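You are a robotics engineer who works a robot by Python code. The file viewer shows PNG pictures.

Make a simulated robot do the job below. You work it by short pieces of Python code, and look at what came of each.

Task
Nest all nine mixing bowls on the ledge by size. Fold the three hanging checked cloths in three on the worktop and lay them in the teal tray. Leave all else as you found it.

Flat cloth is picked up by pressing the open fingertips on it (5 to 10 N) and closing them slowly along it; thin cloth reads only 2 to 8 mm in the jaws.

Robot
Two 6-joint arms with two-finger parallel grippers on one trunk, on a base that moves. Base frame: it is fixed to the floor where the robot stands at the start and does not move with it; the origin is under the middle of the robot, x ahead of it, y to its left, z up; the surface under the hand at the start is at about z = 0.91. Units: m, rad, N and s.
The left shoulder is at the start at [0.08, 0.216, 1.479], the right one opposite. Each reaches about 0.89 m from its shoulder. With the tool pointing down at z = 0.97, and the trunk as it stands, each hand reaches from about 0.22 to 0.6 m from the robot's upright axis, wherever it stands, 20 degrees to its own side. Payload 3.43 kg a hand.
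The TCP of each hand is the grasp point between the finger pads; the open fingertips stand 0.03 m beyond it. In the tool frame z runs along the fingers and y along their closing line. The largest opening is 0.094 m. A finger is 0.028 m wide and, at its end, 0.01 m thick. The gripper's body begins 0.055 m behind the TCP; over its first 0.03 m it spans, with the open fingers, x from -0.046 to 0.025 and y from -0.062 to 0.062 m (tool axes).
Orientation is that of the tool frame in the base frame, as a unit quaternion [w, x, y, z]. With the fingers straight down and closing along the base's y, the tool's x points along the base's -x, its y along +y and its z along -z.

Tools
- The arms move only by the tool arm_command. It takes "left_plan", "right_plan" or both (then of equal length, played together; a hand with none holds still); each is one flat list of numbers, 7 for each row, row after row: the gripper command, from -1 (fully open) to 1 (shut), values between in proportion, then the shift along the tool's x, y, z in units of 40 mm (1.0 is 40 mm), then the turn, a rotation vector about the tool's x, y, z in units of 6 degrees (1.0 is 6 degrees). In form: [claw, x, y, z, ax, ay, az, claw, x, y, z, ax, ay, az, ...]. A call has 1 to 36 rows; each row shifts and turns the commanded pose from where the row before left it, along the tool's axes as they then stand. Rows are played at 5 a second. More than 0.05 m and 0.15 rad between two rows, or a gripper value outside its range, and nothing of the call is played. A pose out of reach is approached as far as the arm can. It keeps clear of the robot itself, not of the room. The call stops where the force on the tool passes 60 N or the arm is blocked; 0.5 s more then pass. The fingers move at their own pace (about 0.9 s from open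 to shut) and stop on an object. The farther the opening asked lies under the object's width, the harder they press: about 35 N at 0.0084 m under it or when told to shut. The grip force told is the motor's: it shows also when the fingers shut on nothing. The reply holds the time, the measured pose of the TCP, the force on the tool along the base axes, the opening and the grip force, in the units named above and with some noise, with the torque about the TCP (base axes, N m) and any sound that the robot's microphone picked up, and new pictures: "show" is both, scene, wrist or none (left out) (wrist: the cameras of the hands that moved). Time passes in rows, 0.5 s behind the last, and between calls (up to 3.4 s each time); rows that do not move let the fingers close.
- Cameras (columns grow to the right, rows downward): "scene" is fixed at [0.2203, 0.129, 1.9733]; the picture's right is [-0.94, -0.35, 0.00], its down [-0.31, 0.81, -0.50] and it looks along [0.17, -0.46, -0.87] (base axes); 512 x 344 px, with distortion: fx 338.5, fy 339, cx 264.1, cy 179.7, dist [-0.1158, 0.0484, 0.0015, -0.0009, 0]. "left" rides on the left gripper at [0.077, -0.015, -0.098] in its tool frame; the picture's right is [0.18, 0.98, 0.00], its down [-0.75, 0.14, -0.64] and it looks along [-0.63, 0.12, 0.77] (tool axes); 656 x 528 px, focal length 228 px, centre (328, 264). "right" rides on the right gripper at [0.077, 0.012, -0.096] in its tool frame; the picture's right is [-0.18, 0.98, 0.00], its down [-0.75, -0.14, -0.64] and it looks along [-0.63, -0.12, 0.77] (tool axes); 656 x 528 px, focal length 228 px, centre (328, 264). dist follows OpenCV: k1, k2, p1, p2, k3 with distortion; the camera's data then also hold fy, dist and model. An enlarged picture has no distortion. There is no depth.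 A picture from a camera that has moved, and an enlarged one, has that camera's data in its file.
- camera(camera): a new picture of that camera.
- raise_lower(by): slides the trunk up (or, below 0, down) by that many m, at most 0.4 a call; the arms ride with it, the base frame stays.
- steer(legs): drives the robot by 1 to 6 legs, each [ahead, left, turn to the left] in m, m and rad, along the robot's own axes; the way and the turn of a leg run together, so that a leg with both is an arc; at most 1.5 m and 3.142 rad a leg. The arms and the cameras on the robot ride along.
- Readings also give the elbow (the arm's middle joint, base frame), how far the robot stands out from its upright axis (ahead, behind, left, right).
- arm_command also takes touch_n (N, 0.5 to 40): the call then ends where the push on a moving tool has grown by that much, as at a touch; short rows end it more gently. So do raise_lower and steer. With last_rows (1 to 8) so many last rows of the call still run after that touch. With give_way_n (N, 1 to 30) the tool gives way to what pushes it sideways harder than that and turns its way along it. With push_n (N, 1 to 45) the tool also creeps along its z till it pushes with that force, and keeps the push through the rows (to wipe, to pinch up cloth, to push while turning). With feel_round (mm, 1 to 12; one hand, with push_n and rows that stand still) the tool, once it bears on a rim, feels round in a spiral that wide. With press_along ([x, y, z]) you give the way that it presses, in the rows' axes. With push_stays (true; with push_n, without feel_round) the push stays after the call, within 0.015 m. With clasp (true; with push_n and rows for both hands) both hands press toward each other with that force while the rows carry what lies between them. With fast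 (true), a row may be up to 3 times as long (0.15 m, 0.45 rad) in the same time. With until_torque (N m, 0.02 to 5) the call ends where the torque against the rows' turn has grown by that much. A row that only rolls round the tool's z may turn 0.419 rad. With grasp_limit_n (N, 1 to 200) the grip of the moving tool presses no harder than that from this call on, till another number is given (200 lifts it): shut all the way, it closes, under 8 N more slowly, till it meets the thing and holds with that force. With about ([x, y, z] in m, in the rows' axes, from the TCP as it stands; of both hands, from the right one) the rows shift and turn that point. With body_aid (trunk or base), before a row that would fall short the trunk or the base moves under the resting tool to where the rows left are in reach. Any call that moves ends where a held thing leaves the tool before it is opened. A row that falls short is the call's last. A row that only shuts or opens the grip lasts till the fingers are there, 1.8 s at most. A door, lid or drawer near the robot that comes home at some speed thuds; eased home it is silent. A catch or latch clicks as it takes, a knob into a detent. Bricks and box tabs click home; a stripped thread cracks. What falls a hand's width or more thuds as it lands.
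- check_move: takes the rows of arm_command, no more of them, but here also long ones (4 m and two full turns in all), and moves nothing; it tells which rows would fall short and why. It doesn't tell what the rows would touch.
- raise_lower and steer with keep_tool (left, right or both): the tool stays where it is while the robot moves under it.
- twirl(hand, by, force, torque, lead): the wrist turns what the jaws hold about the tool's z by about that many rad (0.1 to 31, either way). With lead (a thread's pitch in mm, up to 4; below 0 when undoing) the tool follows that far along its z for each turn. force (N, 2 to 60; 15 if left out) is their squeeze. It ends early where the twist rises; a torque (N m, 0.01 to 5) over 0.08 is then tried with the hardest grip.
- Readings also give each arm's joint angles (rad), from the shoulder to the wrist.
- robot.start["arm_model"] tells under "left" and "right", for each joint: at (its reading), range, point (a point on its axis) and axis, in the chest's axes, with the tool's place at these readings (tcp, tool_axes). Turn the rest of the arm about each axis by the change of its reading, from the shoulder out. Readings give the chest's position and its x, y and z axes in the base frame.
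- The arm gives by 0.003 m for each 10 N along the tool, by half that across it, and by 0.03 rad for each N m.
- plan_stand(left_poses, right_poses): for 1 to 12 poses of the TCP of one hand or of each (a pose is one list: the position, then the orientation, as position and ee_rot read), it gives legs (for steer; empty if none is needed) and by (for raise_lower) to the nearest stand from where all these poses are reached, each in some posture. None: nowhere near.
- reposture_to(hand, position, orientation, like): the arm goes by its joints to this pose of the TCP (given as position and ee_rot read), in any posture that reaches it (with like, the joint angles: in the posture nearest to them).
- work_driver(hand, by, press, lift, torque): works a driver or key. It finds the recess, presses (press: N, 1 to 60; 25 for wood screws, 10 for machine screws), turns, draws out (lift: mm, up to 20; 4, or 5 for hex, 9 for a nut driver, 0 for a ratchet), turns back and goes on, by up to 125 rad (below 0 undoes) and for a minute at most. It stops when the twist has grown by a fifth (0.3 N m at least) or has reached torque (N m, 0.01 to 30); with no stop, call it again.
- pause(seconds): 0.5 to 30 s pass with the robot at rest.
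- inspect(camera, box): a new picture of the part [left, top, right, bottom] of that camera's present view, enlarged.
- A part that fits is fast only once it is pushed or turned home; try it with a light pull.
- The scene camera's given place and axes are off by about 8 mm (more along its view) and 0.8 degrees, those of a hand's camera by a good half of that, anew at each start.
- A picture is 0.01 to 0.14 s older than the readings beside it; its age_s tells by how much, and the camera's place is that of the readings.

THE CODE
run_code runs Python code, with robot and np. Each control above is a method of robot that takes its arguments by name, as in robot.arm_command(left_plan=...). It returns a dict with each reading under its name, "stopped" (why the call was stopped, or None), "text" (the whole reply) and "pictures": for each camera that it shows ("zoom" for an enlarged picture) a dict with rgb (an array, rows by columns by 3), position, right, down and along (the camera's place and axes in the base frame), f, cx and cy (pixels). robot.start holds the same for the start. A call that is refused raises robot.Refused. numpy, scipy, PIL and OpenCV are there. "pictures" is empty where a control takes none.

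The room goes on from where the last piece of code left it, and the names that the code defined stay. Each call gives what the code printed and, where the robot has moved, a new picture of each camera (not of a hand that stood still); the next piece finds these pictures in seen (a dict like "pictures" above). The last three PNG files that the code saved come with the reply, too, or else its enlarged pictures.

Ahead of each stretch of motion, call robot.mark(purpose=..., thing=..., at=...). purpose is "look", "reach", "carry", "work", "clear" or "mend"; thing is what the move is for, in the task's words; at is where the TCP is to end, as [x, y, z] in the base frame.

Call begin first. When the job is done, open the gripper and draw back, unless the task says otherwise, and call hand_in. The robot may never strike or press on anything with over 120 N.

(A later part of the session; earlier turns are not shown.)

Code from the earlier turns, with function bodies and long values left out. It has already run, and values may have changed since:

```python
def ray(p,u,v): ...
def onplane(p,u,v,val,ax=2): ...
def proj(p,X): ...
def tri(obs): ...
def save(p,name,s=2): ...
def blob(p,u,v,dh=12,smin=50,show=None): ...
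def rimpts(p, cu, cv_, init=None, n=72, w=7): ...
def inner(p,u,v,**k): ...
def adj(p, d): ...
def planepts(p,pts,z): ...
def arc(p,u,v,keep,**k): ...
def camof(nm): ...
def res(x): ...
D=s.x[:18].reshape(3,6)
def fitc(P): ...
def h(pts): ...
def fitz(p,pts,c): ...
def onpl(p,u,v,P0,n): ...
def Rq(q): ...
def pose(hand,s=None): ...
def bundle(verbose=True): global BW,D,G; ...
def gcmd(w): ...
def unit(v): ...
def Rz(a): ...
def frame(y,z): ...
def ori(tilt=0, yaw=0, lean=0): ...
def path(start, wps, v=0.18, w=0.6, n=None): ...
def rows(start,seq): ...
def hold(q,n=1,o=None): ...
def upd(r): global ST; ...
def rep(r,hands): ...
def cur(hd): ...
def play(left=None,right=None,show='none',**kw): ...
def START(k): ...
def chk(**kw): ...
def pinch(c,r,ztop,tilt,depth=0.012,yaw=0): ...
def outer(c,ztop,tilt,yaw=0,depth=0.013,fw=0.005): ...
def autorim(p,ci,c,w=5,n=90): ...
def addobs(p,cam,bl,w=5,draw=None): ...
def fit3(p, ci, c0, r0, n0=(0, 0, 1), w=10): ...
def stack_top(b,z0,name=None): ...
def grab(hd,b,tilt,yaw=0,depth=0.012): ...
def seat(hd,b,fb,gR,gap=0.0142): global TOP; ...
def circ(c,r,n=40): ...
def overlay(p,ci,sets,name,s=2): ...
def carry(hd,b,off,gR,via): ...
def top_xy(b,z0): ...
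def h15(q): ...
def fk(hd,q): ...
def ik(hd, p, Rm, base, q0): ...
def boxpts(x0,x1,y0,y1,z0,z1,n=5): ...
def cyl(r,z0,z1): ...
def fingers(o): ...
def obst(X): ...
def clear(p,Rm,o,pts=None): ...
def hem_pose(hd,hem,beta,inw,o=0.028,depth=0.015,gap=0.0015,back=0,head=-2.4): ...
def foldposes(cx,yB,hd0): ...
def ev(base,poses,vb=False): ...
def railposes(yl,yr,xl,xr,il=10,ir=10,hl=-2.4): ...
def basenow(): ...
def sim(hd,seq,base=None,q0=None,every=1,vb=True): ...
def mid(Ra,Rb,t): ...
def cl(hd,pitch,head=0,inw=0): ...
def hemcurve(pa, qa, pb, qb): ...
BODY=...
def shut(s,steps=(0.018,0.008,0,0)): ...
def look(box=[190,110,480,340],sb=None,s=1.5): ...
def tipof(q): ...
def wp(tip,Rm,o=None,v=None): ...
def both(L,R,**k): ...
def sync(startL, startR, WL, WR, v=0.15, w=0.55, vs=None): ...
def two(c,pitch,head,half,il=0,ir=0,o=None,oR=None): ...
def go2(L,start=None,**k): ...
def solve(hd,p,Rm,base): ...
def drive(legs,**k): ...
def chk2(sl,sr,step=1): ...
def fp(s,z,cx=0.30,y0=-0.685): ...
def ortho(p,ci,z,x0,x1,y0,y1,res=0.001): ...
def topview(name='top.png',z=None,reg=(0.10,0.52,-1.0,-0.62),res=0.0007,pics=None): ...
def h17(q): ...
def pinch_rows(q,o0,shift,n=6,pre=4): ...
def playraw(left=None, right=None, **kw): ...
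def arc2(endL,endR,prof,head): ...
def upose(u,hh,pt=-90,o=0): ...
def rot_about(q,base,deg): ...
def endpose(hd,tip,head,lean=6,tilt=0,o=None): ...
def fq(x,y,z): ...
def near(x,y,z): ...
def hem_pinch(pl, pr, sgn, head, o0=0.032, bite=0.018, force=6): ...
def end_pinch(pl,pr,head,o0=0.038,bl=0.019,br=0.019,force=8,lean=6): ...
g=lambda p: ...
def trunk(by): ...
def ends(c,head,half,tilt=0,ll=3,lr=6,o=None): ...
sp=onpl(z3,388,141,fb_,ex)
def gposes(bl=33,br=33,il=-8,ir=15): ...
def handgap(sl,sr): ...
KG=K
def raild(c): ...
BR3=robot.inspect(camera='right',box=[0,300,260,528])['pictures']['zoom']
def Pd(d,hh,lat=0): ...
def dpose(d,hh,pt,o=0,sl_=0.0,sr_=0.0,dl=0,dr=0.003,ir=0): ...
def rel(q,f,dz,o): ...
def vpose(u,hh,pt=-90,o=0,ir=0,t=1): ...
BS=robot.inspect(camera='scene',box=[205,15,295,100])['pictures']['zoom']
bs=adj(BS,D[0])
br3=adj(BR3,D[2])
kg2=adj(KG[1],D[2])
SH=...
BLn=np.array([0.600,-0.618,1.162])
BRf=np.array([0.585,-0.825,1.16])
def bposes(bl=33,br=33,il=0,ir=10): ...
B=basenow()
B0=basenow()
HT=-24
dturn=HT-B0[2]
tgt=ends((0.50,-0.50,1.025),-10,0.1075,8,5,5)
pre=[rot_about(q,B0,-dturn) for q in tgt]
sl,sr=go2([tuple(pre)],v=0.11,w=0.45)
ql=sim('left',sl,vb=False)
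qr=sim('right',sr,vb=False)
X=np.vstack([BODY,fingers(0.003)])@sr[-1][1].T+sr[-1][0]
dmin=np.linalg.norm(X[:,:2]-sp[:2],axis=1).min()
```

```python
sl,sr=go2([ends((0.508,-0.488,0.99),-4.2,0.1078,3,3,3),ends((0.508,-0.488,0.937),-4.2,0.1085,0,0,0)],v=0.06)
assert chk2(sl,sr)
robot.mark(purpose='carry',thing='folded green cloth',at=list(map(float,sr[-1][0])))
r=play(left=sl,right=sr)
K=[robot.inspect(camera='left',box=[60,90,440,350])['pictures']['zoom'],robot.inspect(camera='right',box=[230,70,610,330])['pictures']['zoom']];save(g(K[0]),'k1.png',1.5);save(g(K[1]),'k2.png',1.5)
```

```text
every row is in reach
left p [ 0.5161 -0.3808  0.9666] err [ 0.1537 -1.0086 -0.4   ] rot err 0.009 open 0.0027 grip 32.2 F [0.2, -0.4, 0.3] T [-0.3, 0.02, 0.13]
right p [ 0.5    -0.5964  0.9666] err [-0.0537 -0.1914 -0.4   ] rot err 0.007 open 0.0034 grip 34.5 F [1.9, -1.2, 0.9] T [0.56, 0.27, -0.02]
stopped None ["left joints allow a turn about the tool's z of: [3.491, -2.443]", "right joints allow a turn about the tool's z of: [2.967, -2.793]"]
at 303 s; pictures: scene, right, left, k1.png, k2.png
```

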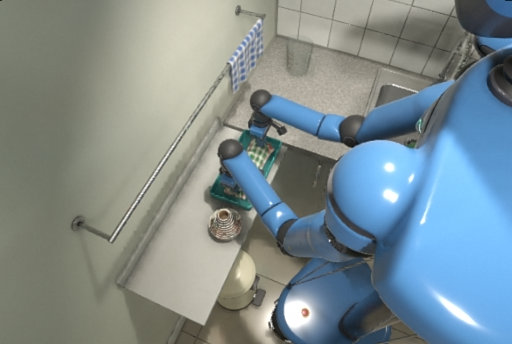

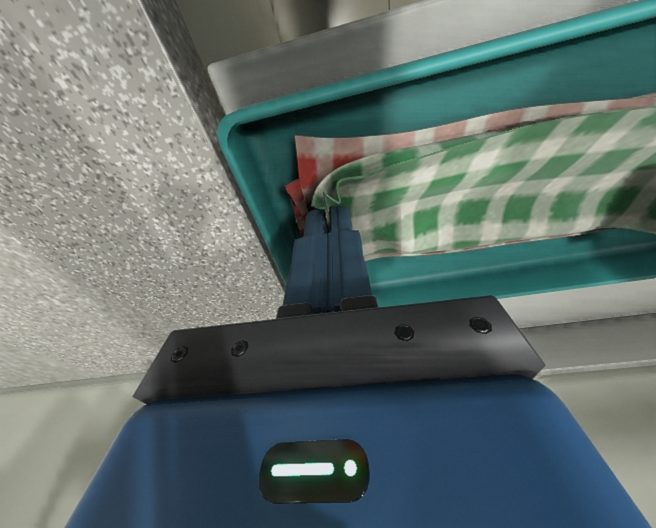

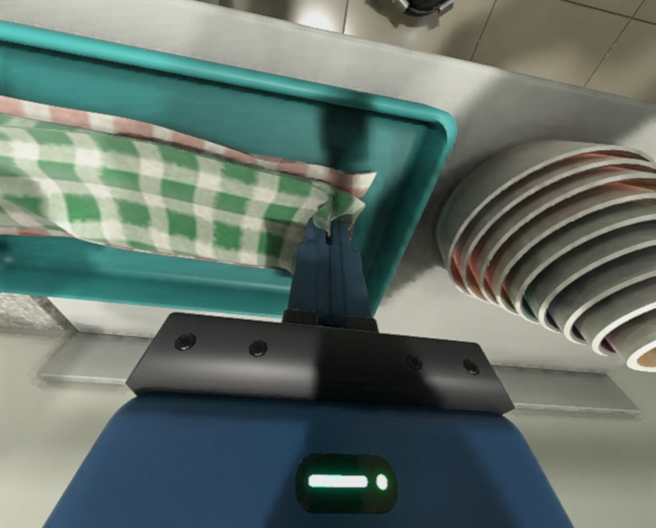

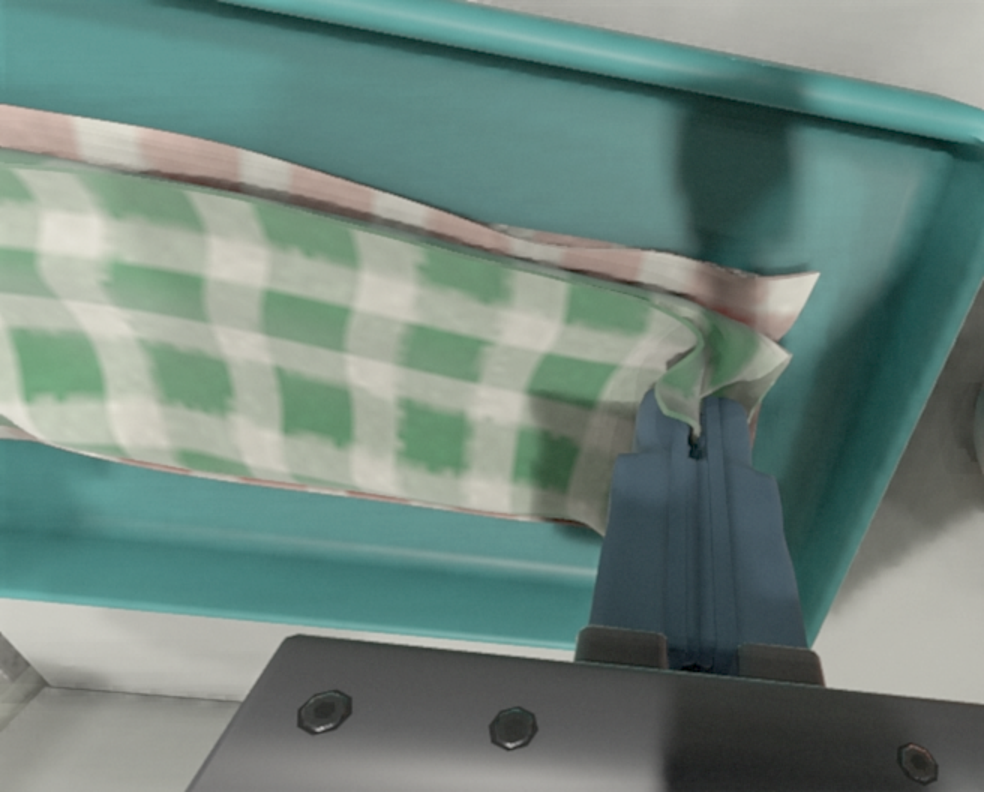

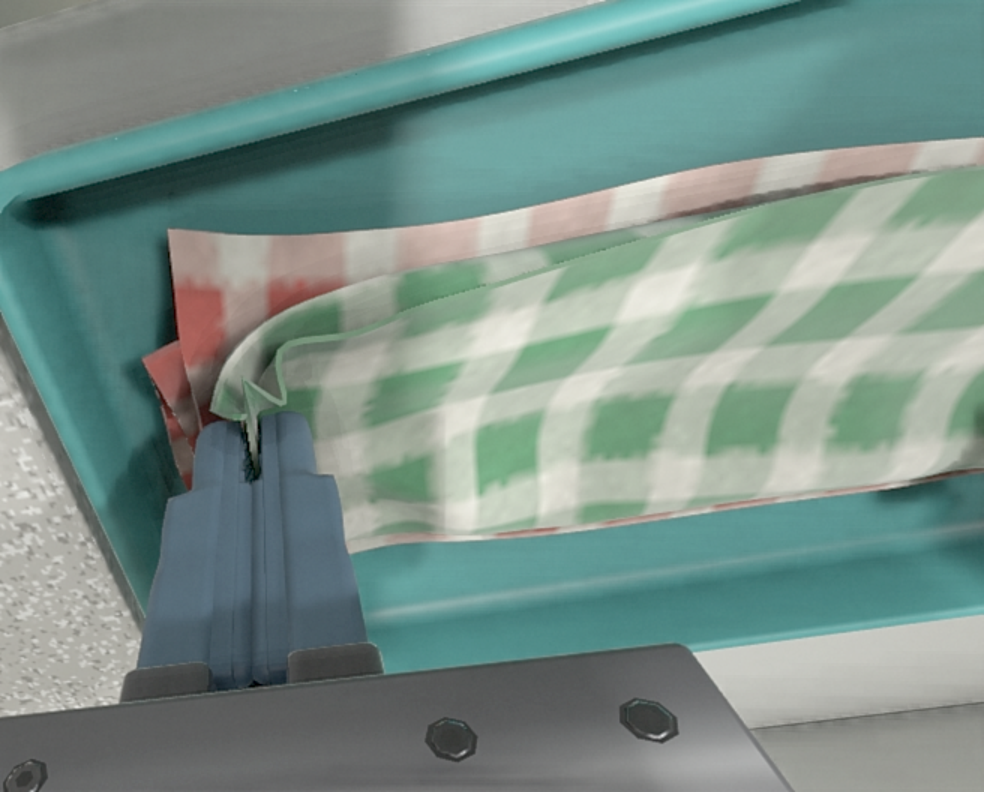

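```python
def tray_release():
    s=Rz(-4.2)@[0,1,0];up=np.array([0,0,1.]);out=[]
    for hd,sg in(('left',1),('right',-1)):
        a=cur(hd);P=[(0.003,0,0.011),(0.007,0,0.019),(0.007,0,0.019),(0.007,0,0.019),(0.009,0.003,0.019),(0.012,0.007,0.019),(0.019,0.009,0.019),(0.028,0.013,0.019),(0.033,0.028,0.022),(0.031,0.048,0.028),(0.029,0.060,0.028)]
        out.append([[a[0]+s*sg*x+up*z,a[1],o] for x,z,o in P])
    return out
sl,sr=tray_release()
sim('left',sl,vb=False);sim('right',sr,vb=False)
assert chk2(sl,sr)
robot.mark(purpose='clear',thing='green checked cloth in the teal tray',at=[float(x) for x in sl[-1][0]])
r=play(left=sl,right=sr)
K=[robot.inspect(camera='left',box=[0,40,400,300])['pictures']['zoom'],robot.inspect(camera='right',box=[256,40,656,300])['pictures']['zoom']];save(g(K[0]),'k1.png',1.5);save(g(K[1]),'k2.png',1.5)
P=topview('k3.png',z=0.926,reg=(0.42,0.62,-0.66,-0.32),res=0.0005)
```

```text
left 11 rows; margin 0.09 step 0.06 err 0.000 {'stack': 0.028, 'ledge': 0.028, 'tray': 0.0} q end [-0.12  0.22  1.7   0.01 -1.91  0.49]
right 11 rows; margin 0.26 step 0.07 err 0.000 {'ledge': 0.028, 'tray': 0.0, 'top': 0.031} q end [-0.23  0.55  1.19  0.01 -1.75 -0.14]
every row is in reach
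left p [ 0.5174 -0.352   1.0276] err [-0.8239 -0.1221  1.    ] rot err 0.007 open 0.0277 grip 0.1 F [-0.6, 1.4, 0.1] T [-0.22, -0.07, 0.09]
right p [ 0.4966 -0.6252  1.027 ] err [-1.2761  0.1221  0.4   ] rot err 0.010 open 0.0283 grip 0.1 F [0.1, -2.1, -1.1] T [0.11, 0.11, 0.04]
stopped None ["left joints allow a turn about the tool's z of: [3.491, -2.443]", "right joints allow a turn about the tool's z of: [3.142, -2.793]"]
at 306 s; pictures: scene, right, left, k1.png, k2.png, k3.png
```

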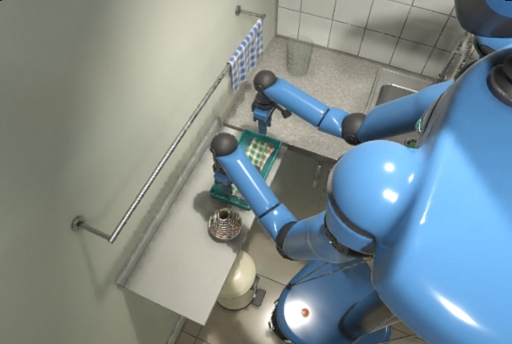

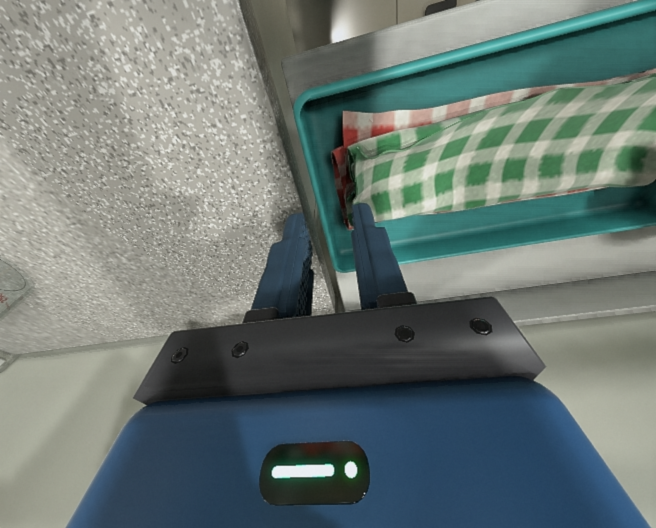

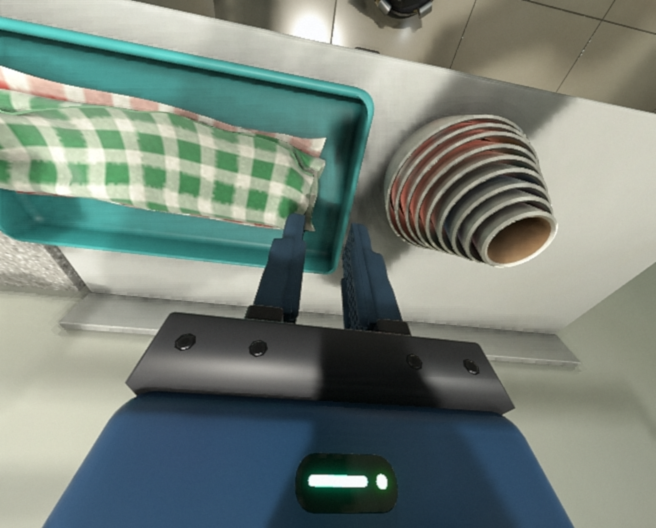

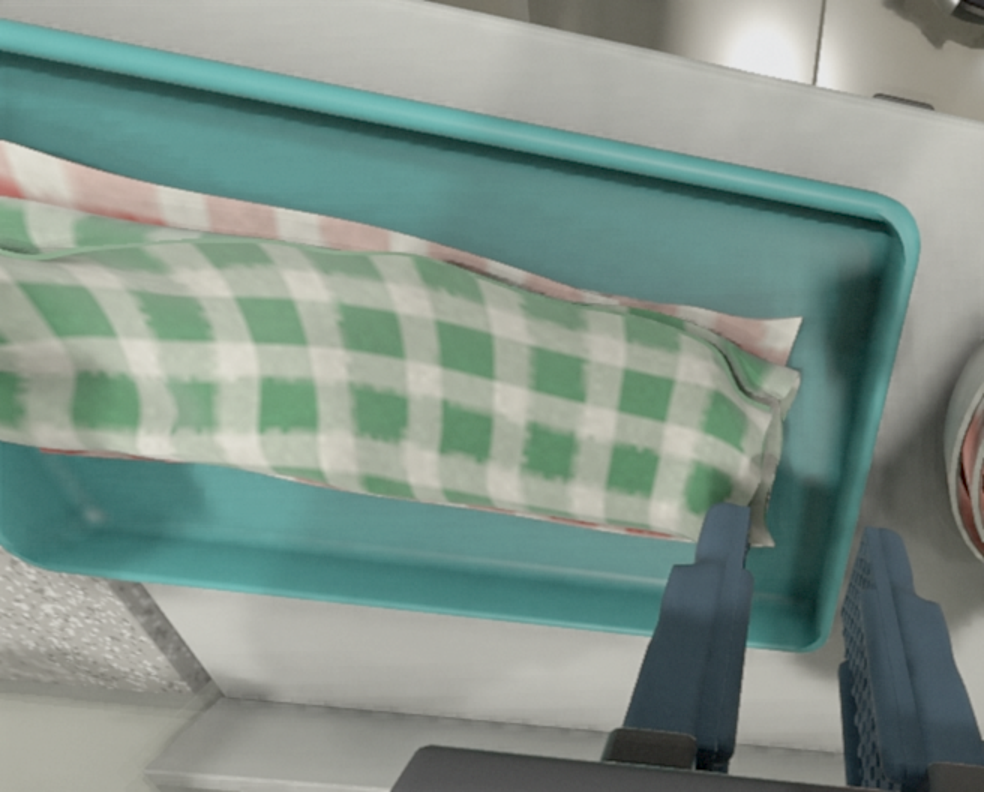

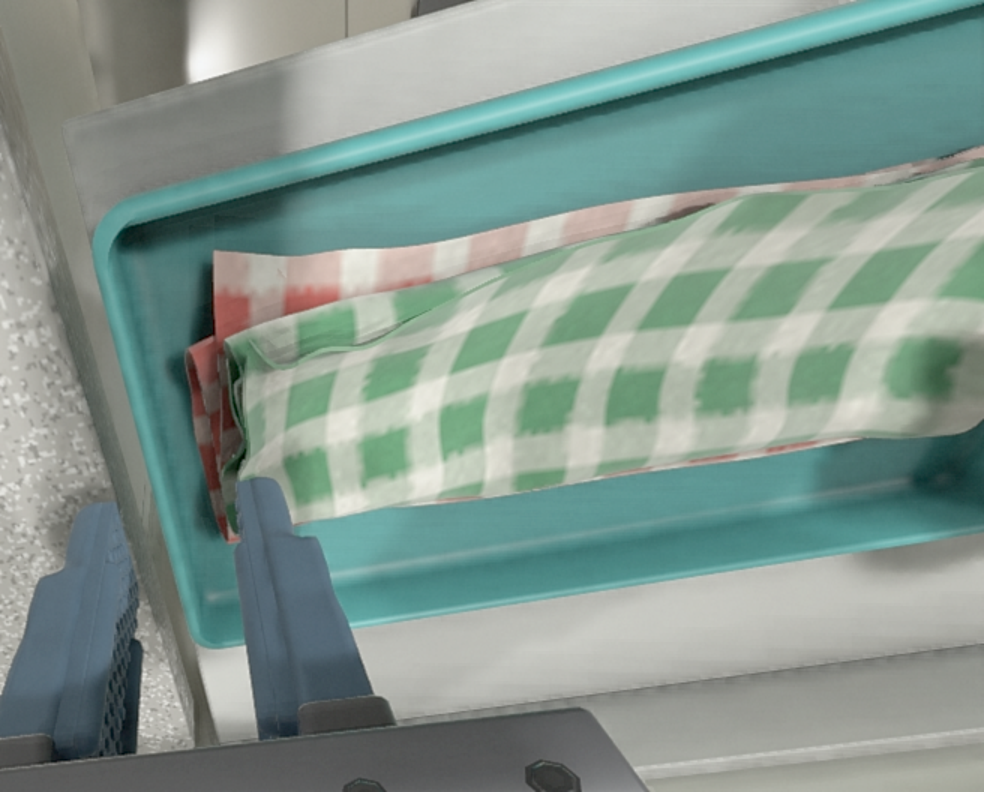

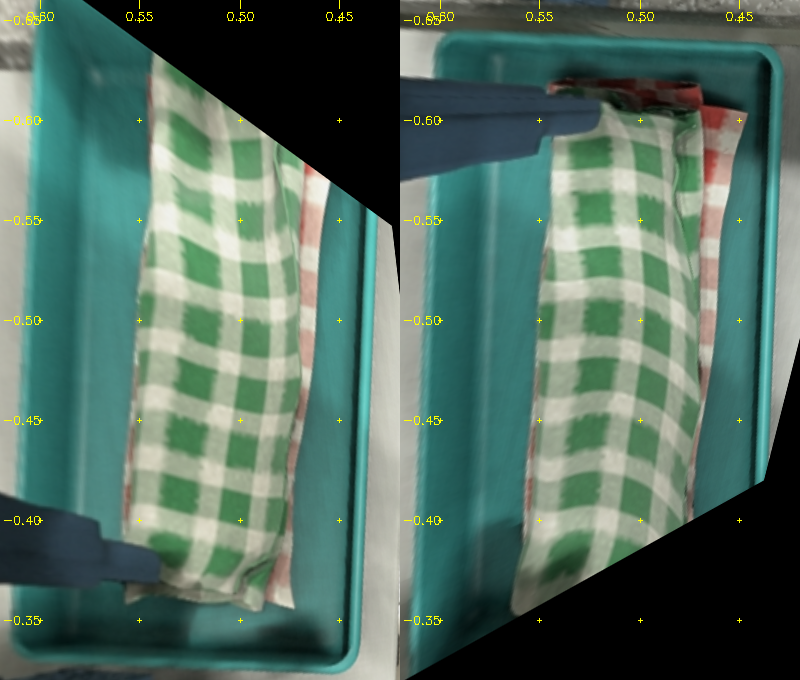

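```python
BLn=np.array([0.597,-0.618,1.162]);BRf=np.array([0.586,-0.826,1.146]);DZ=0.078;B=basenow();B2_=(B[0],B[1],B[2],B[3]-DZ)
cL,cR=cur('left'),cur('right')
pl,Rl=hem_pose('left',BLn,38,0,depth=0.015,gap=0.002,back=0.037);pr,Rr=hem_pose('right',BRf,35,8,depth=0.015,gap=0.002,back=0.037)
up=np.array([0,0,DZ])
W=[(wp((0.505,-0.47,1.13),mid(cL[1],Rl,0.45),0.028),wp((0.49,-0.715,1.12),mid(cR[1],Rr,0.45),0.028)),
   (wp((0.545,-0.59,1.215),mid(cL[1],Rl,0.87),0.028),wp((0.53,-0.805,1.20),mid(cR[1],Rr,0.87),0.028)),
   ((pl+up,Rl,0.028),(pr+up,Rr,0.028))]
sl,sr=go2(W,v=0.16,w=0.62)
ql=sim('left',sl,every=4);qr=sim('right',sr,every=4);chk2(sl,sr);print(handgap(sl,sr))
for hd,p,Rm,q,H_,b_,i_ in(('left',pl,Rl,ql,BLn,38,0),('right',pr,Rr,qr,BRf,35,8)):
    sim(hd,[[p,Rm,0.028],[*hem_pose(hd,H_,b_,i_,depth=0.018),0.028]],B2_,q)
```

```text
0 tip [ 0.516 -0.358  1.006] q [-0.16  0.23  1.72 -0.06 -1.93  0.5 ] e 0.000 m 0.08 stack 0.055
4 tip [ 0.507 -0.407  1.066] q [-0.49  0.28  1.75 -0.55 -1.97  0.45] e 0.000 m 0.04 tray 0.115
8 tip [ 0.505 -0.458  1.119] q [-0.72  0.36  1.57 -1.02 -1.89  0.37] e 0.000 m 0.11 rail 0.127
12 tip [ 0.511 -0.512  1.163] q [-0.84  0.45  1.28 -1.41 -1.74  0.36] e 0.000 m 0.26 rail 0.122
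16 tip [ 0.533 -0.569  1.2  ] q [-0.82  0.55  0.92 -1.82 -1.57  0.43] e 0.000 m 0.43 rail 0.088
20 tip [ 0.567 -0.612  1.232] q [-0.71  0.67  0.55 -2.3  -1.47  0.58] e 0.000 m 0.51 rail 0.051
21 tip [ 0.572 -0.617  1.236] q [-0.68  0.69  0.48 -2.37 -1.47  0.61] e 0.000 m 0.45 rail 0.046
left 22 rows; margin 0.04 step 0.13 err 0.000 {'rail': 0.046} q end [-0.68  0.69  0.48 -2.37 -1.47  0.61]
0 tip [ 0.496 -0.63   1.004] q [-0.2   0.52  1.26  0.04 -1.75 -0.14] e 0.000 m 0.25 tray 0.065
4 tip [ 0.491 -0.667  1.061] q [ 0.03  0.42  1.53  0.45 -1.72 -0.13] e 0.000 m 0.29 tray 0.115
8 tip [ 0.49  -0.706  1.11 ] q [ 0.24  0.36  1.56  0.87 -1.58 -0.13] e 0.000 m 0.43 rail 0.130
12 tip [ 0.496 -0.747  1.15 ] q [ 0.37  0.35  1.43  1.29 -1.39 -0.22] e 0.000 m 0.62 rail 0.134
16 tip [ 0.518 -0.789  1.185] q [ 0.38  0.4   1.16  1.76 -1.22 -0.43] e 0.000 m 0.79 rail 0.099
20 tip [ 0.555 -0.822  1.217] q [ 0.28  0.55  0.75  2.36 -1.19 -0.77] e 0.000 m 0.51 rail 0.060
21 tip [ 0.561 -0.825  1.221] q [ 0.26  0.59  0.66  2.44 -1.22 -0.82] e 0.000 m 0.43 rail 0.054
right 22 rows; margin 0.25 step 0.16 err 0.000 {} q end [ 0.26  0.59  0.66  2.44 -1.22 -0.82]
every row is in reach
0.07677467453756717
0 tip [ 0.572 -0.617  1.158] q [-0.68  0.69  0.48 -2.37 -1.47  0.61] e 0.000 m 0.45 arm-tray 0.035
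1 tip [ 0.603 -0.618  1.183] q [-0.63  0.71  0.53 -2.38 -1.39  0.6 ] e 0.000 m 0.48 tray 0.048
left 2 rows; margin 0.45 step 0.08 err 0.000 {'tray': 0.046, 'arm-tray': 0.035} q end [-0.63  0.71  0.53 -2.38 -1.39  0.6 ]
0 tip [ 0.561 -0.825  1.143] q [ 0.26  0.59  0.66  2.44 -1.22 -0.82] e 0.000 m 0.43 top 0.044
1 tip [ 0.594 -0.826  1.167] q [ 0.22  0.69  0.55  2.46 -1.2  -0.86] e 0.000 m 0.40 top 0.068
right 2 rows; margin 0.40 step 0.10 err 0.000 {'top': 0.044, 'arm-top': 0.048} q end [ 0.22  0.69  0.55  2.46 -1.2  -0.86]
at 306 s; pictures: scene
```

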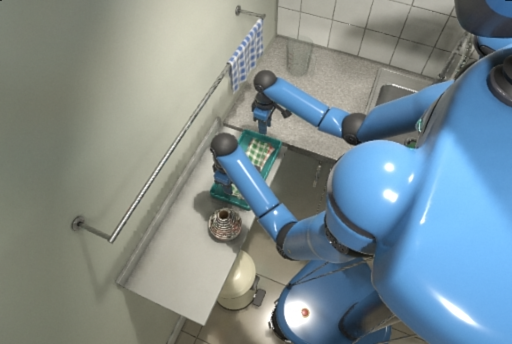

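```python
robot.mark(purpose='reach',thing='blue checked cloth',at=list(map(float,hem_pose('right',BRf,35,8)[0])))
r=play(left=sl,right=sr)
assert not r['stopped']
r=trunk(-DZ)
K=look(sb=[210,45,290,110])
```

```text
left p [ 0.5491 -0.6158  1.2171] err [ 0.4221  0.1747 -0.3417] rot err 0.004 open 0.0277 grip 0.0 F [0.6, -0.5, 0.6] T [-0.09, -0.62, 0.24]
right p [ 0.5386 -0.8288  1.203 ] err [ 1.9713 -0.6904 -1.1713] rot err 0.010 open 0.0283 grip 0.2 F [0.2, 0.5, 0.0] T [0.18, 0.08, -0.17]
stopped None ["left joints allow a turn about the tool's z of: [3.491, -2.269]", "right joints allow a turn about the tool's z of: [3.84, -2.094]"]
None [ -0.0089  -0.2836 -25.4606   1.4251] [ 0.5731 -0.617   1.1578] [ 0.5636 -0.8259  1.1424] 0.0277 0.0283
at 313 s; pictures: scene, right, left, k1.png, k2.png, k3.png
```

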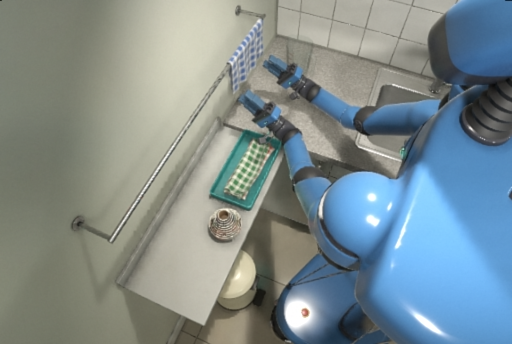

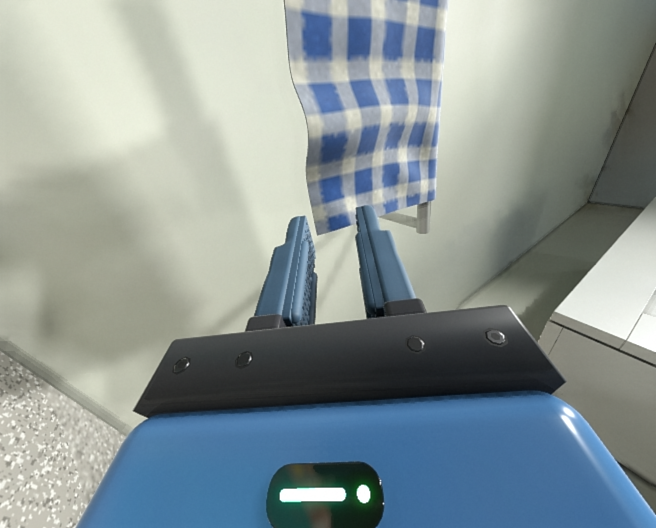

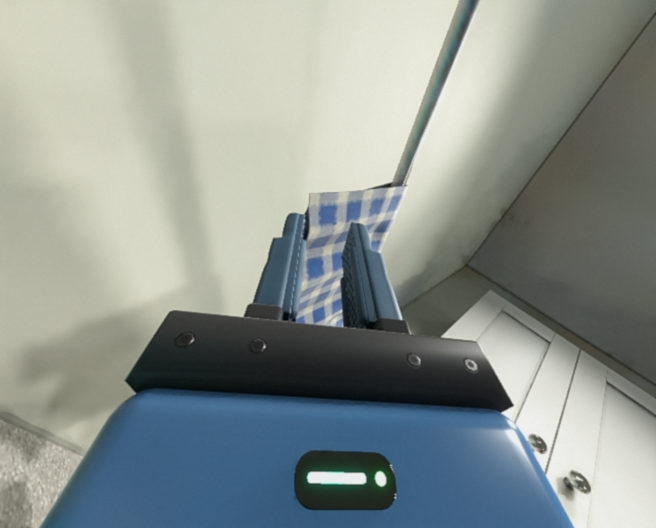

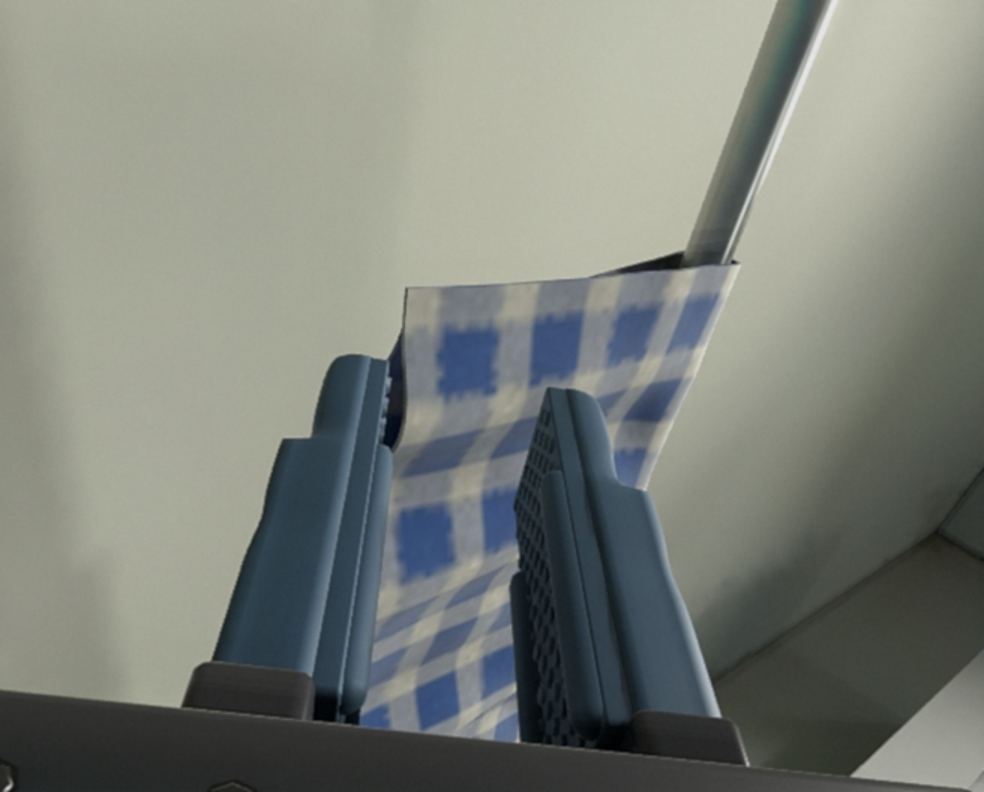

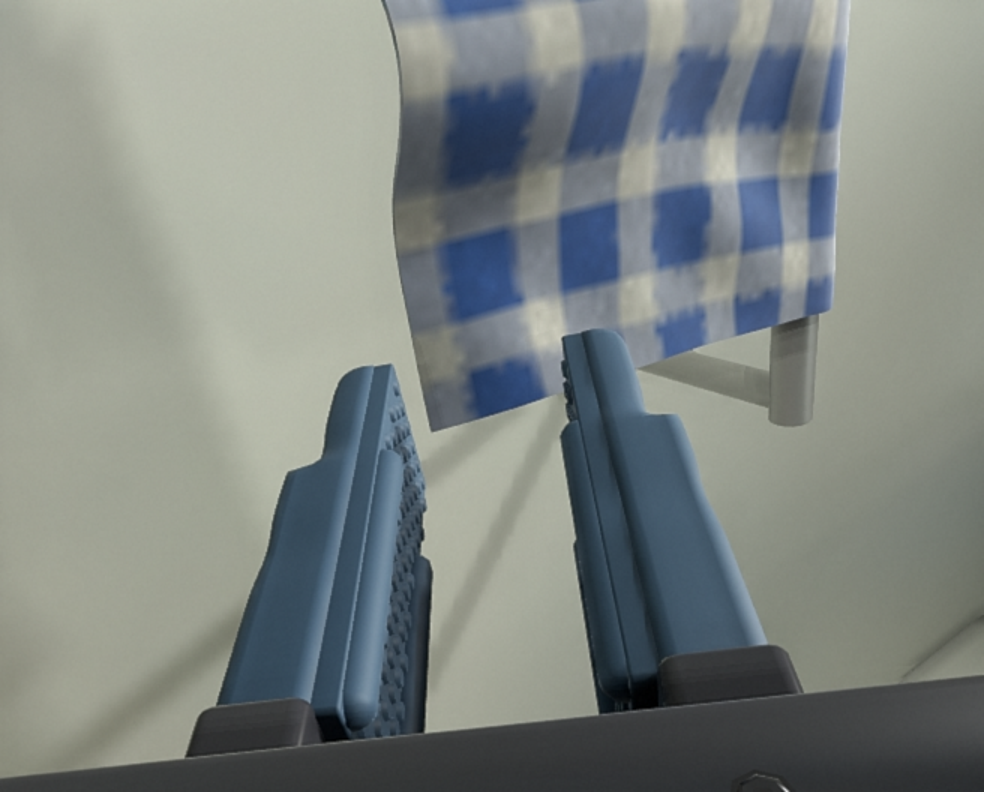

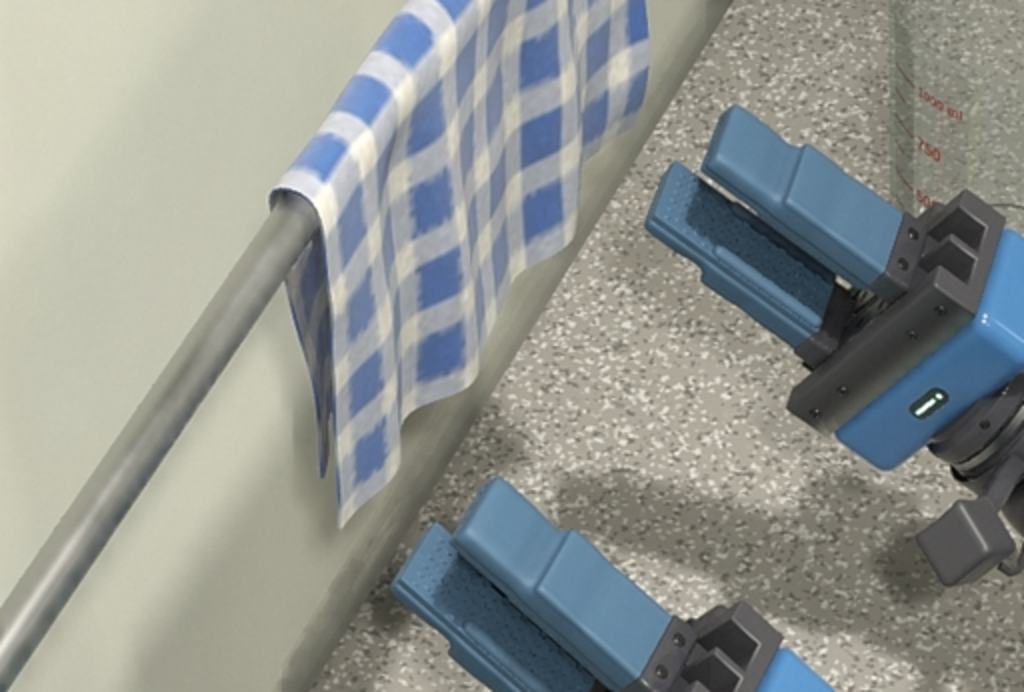

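```python
KB=K;k1,k2,k3=adj(K[0],D[1]),adj(K[1],D[2]),adj(K[2],D[0])
print('near front',tri([(k1,*h15([407,288])),(k3,*h([341,529]))]),tri([(k1,*h15([407,288])),(kg2,*h15([489,605]))]))
# the scene ray of the back corner, seen in the left picture
for x in(0.606,0.608,0.610,0.612,0.614):
    X=onplane(k3,*h([322,478]),x,0);print(np.round(X,4),np.round((proj(k1,X)+0.5)*1.5-0.5),np.round((proj(kg2,X)+0.5)*1.5-0.5))
print('left hem');hemcurve(k1,h15([[404,330],[405,370],[405,420],[396,450]]),k3,h([[341,529],[365,500],[385,485],[398,465],[400,425],[420,405],[460,390]]))
print('far',tri([(k2,*h15([431,431])),(k3,*h([644,108]))]),tri([(k2,*h15([431,431])),(br3,*h15([220,737]))]))
print('right hem');hemcurve(k2,h15([[422,385],[408,320],[397,260],[393,210]]),br3,h15([[220,737],[218,700],[215,660],[210,625],[190,617],[155,612],[140,585]]))
Z1=robot.inspect(camera='left',box=[280,175,360,255])['pictures']['zoom'];save(g(Z1),'k1.png',1.5)
```

```text
near front (array([ 0.6007, -0.6008,  1.1627]), [0.0012800973522750858, 0.0012800973522750332]) (array([ 0.5962, -0.5972,  1.1583]), [0.00036321900823798356, 0.0003632190082381167])
[ 0.606  -0.6042  1.181 ] [[462. 287.]] [[546. 578.]]
[ 0.608  -0.6081  1.1768] [[439. 301.]] [[530. 594.]]
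[ 0.61   -0.6119  1.1726] [[415. 315.]] [[514. 609.]]
[ 0.612  -0.6157  1.1684] [[392. 329.]] [[499. 625.]]
[ 0.614  -0.6196  1.1641] [[369. 342.]] [[484. 640.]]
left hem
   [ 0.5996 -0.6081  1.1617] 0.0000
   [ 0.5978 -0.6168  1.1624] 0.0001
   [ 0.5944 -0.6273  1.162 ] 0.0000
   [ 0.5944 -0.6353  1.1611] 0.0000
far (array([ 0.5875, -0.8417,  1.1446]), [0.004671394409034168, 0.004671394409034173]) (array([ 0.5874, -0.8379,  1.1414]), [0.0007786111008166282, 0.0007786111008162822])
right hem
   [ 0.5911 -0.8281  1.1428] 0.0000
   [ 0.5952 -0.8151  1.1446] 0.0000
   [ 0.5978 -0.8035  1.1462] 0.0000
   [ 0.5954 -0.7935  1.1463] 0.0000
at 313 s; pictures: k1.png
```

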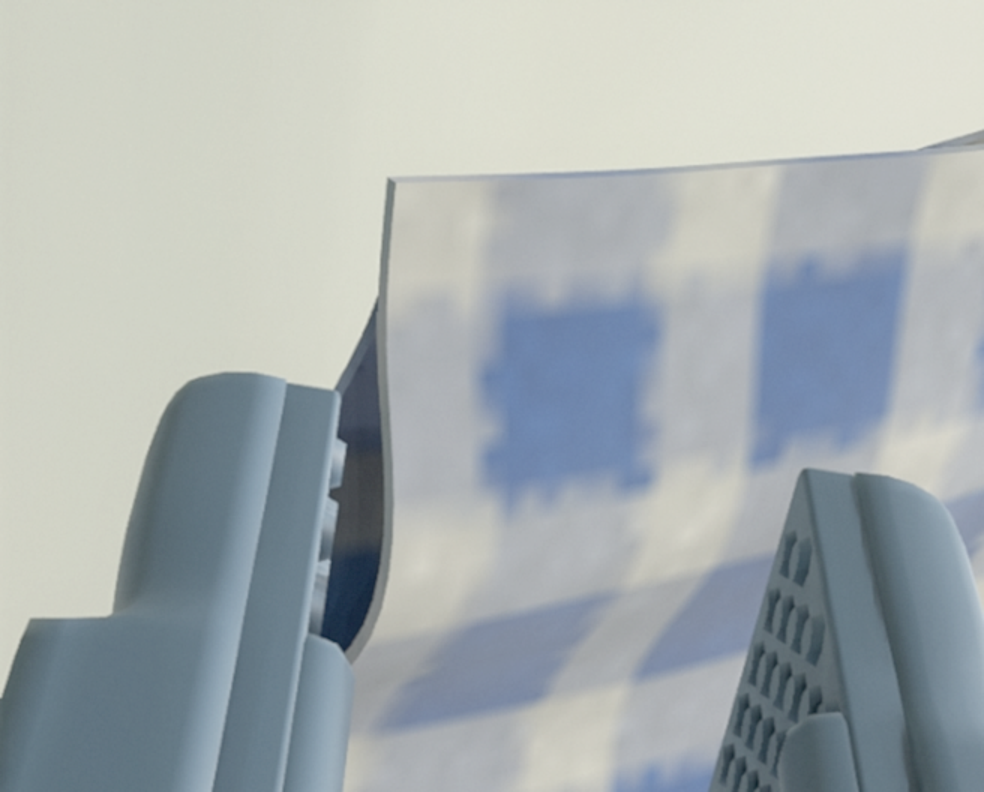

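```python
BLn=np.array([0.5978,-0.6168,1.1622]);BRf=np.array([0.5925,-0.8235,1.1433])
pl,Rl=hem_pose('left',BLn,42,5,depth=0.0125,gap=0.002);pr,Rr=hem_pose('right',BRf,38,-3,depth=0.017,gap=0.002)
print('back corner in the left tool frame',Rl.T@(np.array([0.610,-0.612,1.1725])-pl))
sl,sr=go2([((pl,Rl,0.028),(pr,Rr,0.028))],v=0.05)
def shut_up(s,beta):
    b=np.radians(beta);n=Rz(-2.4)@[-np.sin(b),0,np.cos(b)];q=s[-1]
    return s+hold(q,1)+[[q[0]+n*x,q[1],o] for x,o in((0.003,0.022),(0.0065,0.015),(0.010,0.008),(0.012,0.0),(0.012,0.0))]
sl,sr=shut_up(sl,42),shut_up(sr,38)
sim('left',sl,vb=False);sim('right',sr,vb=False)
assert chk2(sl,sr)
robot.mark(purpose='reach',thing='blue checked cloth',at=list(map(float,sr[-1][0])))
r=play(left=sl,right=sr)
K=look(box=[240,140,430,290],sb=[220,50,280,105])
```

```text
back corner in the left tool frame [ 0.0056 -0.0124  0.0328]
left 12 rows; margin 0.36 step 0.04 err 0.000 {'tray': 0.029, 'arm-tray': 0.031} q end [-0.61  0.61  0.71 -2.49 -1.29  0.59]
right 12 rows; margin 0.14 step 0.06 err 0.000 {'top': 0.045, 'arm-top': 0.049} q end [ 0.14  0.56  0.77  2.7  -1.   -0.97]
every row is in reach
left p [ 0.5684 -0.6131  1.1687] err [-0.5556 -0.1259  0.2979] rot err 0.006 open 0.0074 grip 26.9 F [-0.8, -0.3, 0.7] T [-0.04, -0.54, 0.16]
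right p [ 0.5664 -0.8209  1.1545] err [-1.2    -0.0151  0.266 ] rot err 0.009 open 0.0 grip 27.0 F [1.3, -0.7, 0.4] T [-0.06, 0.13, -0.03]
stopped None ["left joints allow a turn about the tool's z of: [3.491, -2.269]", "right joints allow a turn about the tool's z of: [3.84, -1.92]"]
at 316 s; pictures: scene, right, left, k1.png, k2.png, k3.png
```

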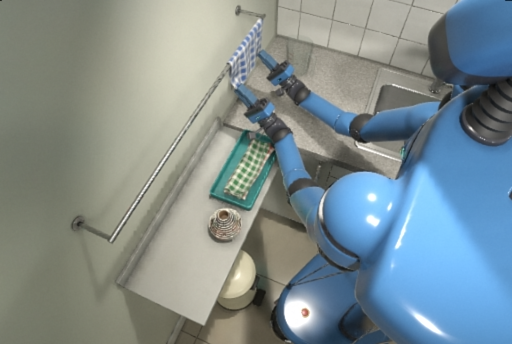

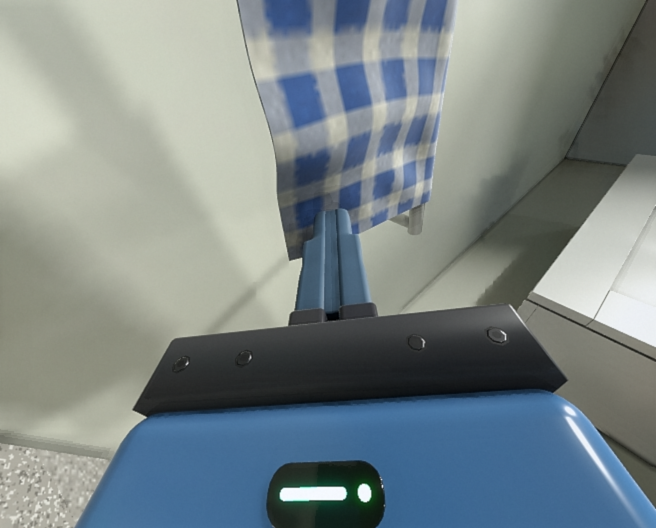

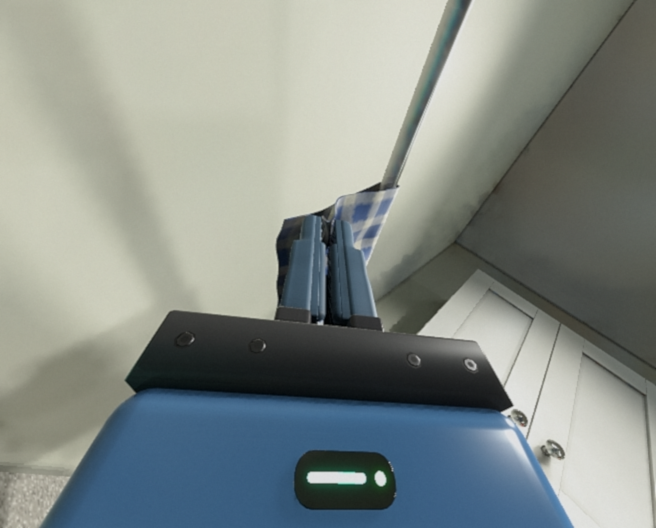

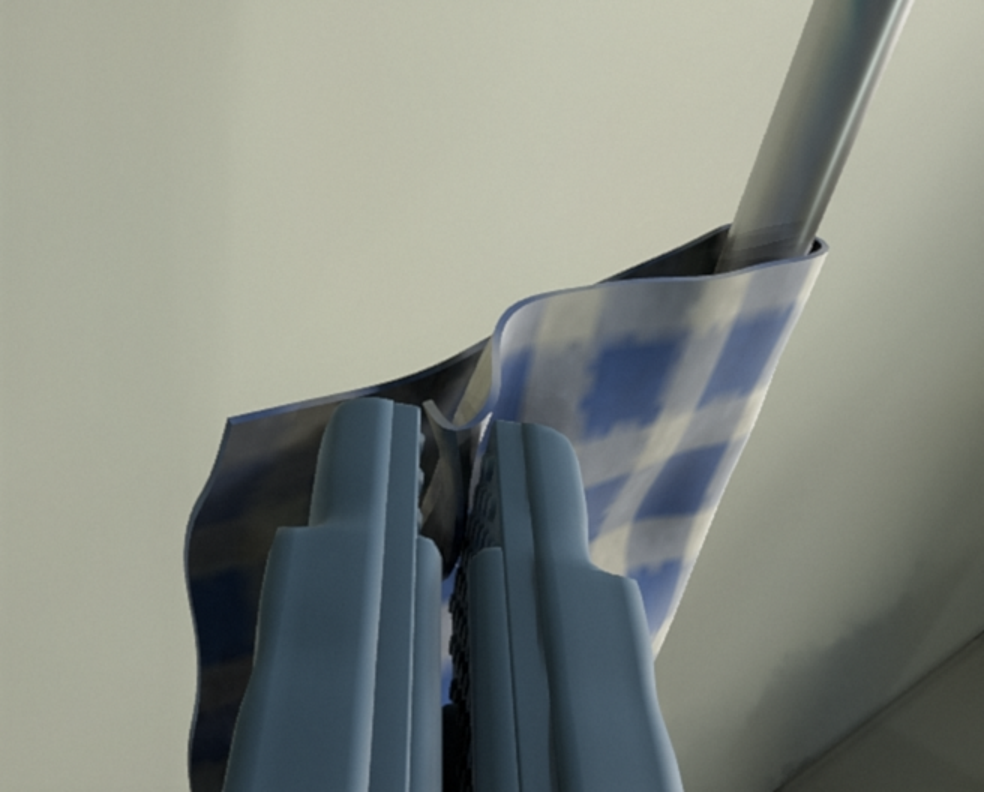

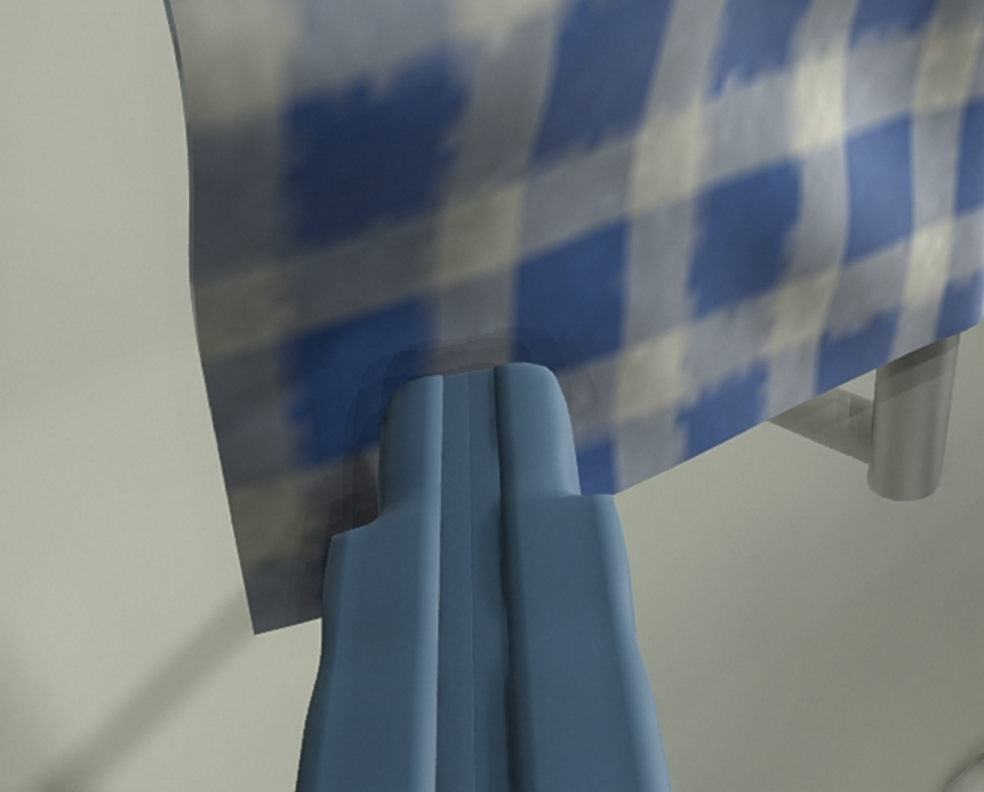

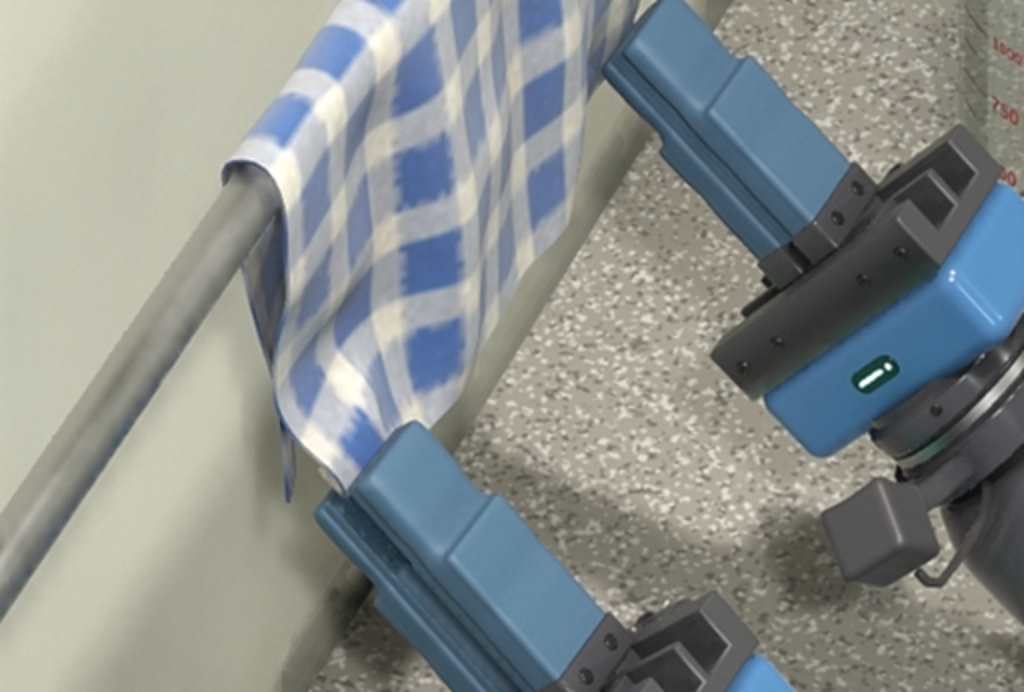

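```python
n2=adj(K[1],D[2]);o2=adj(KB[1],D[2])
print('far corner',tri([(n2,*h15([255,635])),(o2,*h15([431,431]))]),tri([(n2,*h15([255,635])),(br3,*h15([220,737]))]),tri([(n2,*h15([255,635])),(o2,*h15([431,431])),(br3,*h15([220,737]))]))
print('white cross',tri([(n2,*h15([230,320])),(o2,*h15([418,222]))]))
hemcurve(o2,h15([[422,385],[408,320],[397,260],[393,210]]),n2,h15([[255,635],[235,530],[212,420],[192,290],[190,180],[183,90],[165,0]]))
BS2=robot.inspect(camera='scene',box=[240,35,285,80])['pictures']['zoom'];save(g(BS2),'k3.png',2)
print(np.round((proj(adj(BS2,D[0]),[[0.5874,-0.839,1.142],[0.60,-0.85,1.147]])+0.25)*2))
print(tipof(cur('right')))
```

```text
far corner (array([ 0.6095, -0.8471,  1.1478]), [0.003655959354626189, 0.0036559593546262054]) (array([ 0.5915, -0.835 ,  1.1405]), [0.005812158837492551, 0.005812158837492594]) (array([ 0.5911, -0.8364,  1.141 ]), [0.007101720351276308, 0.002677508141270201, 0.0045661936483104865])
white cross (array([ 0.603 , -0.7983,  1.1536]), [0.001582898302001744, 0.0015828983020014823])
   [ 0.5885 -0.8258  1.1394] 0.0020
   [ 0.5676 -0.8048  1.1309] 0.0004
   [ 0.5728 -0.7964  1.1341] 0.0000
   [ 0.5712 -0.7882  1.1344] 0.0000
[[495. 333.]
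 [464. 277.]]
[ 0.5898 -0.8235  1.1731]
at 316 s; pictures: k3.png
```

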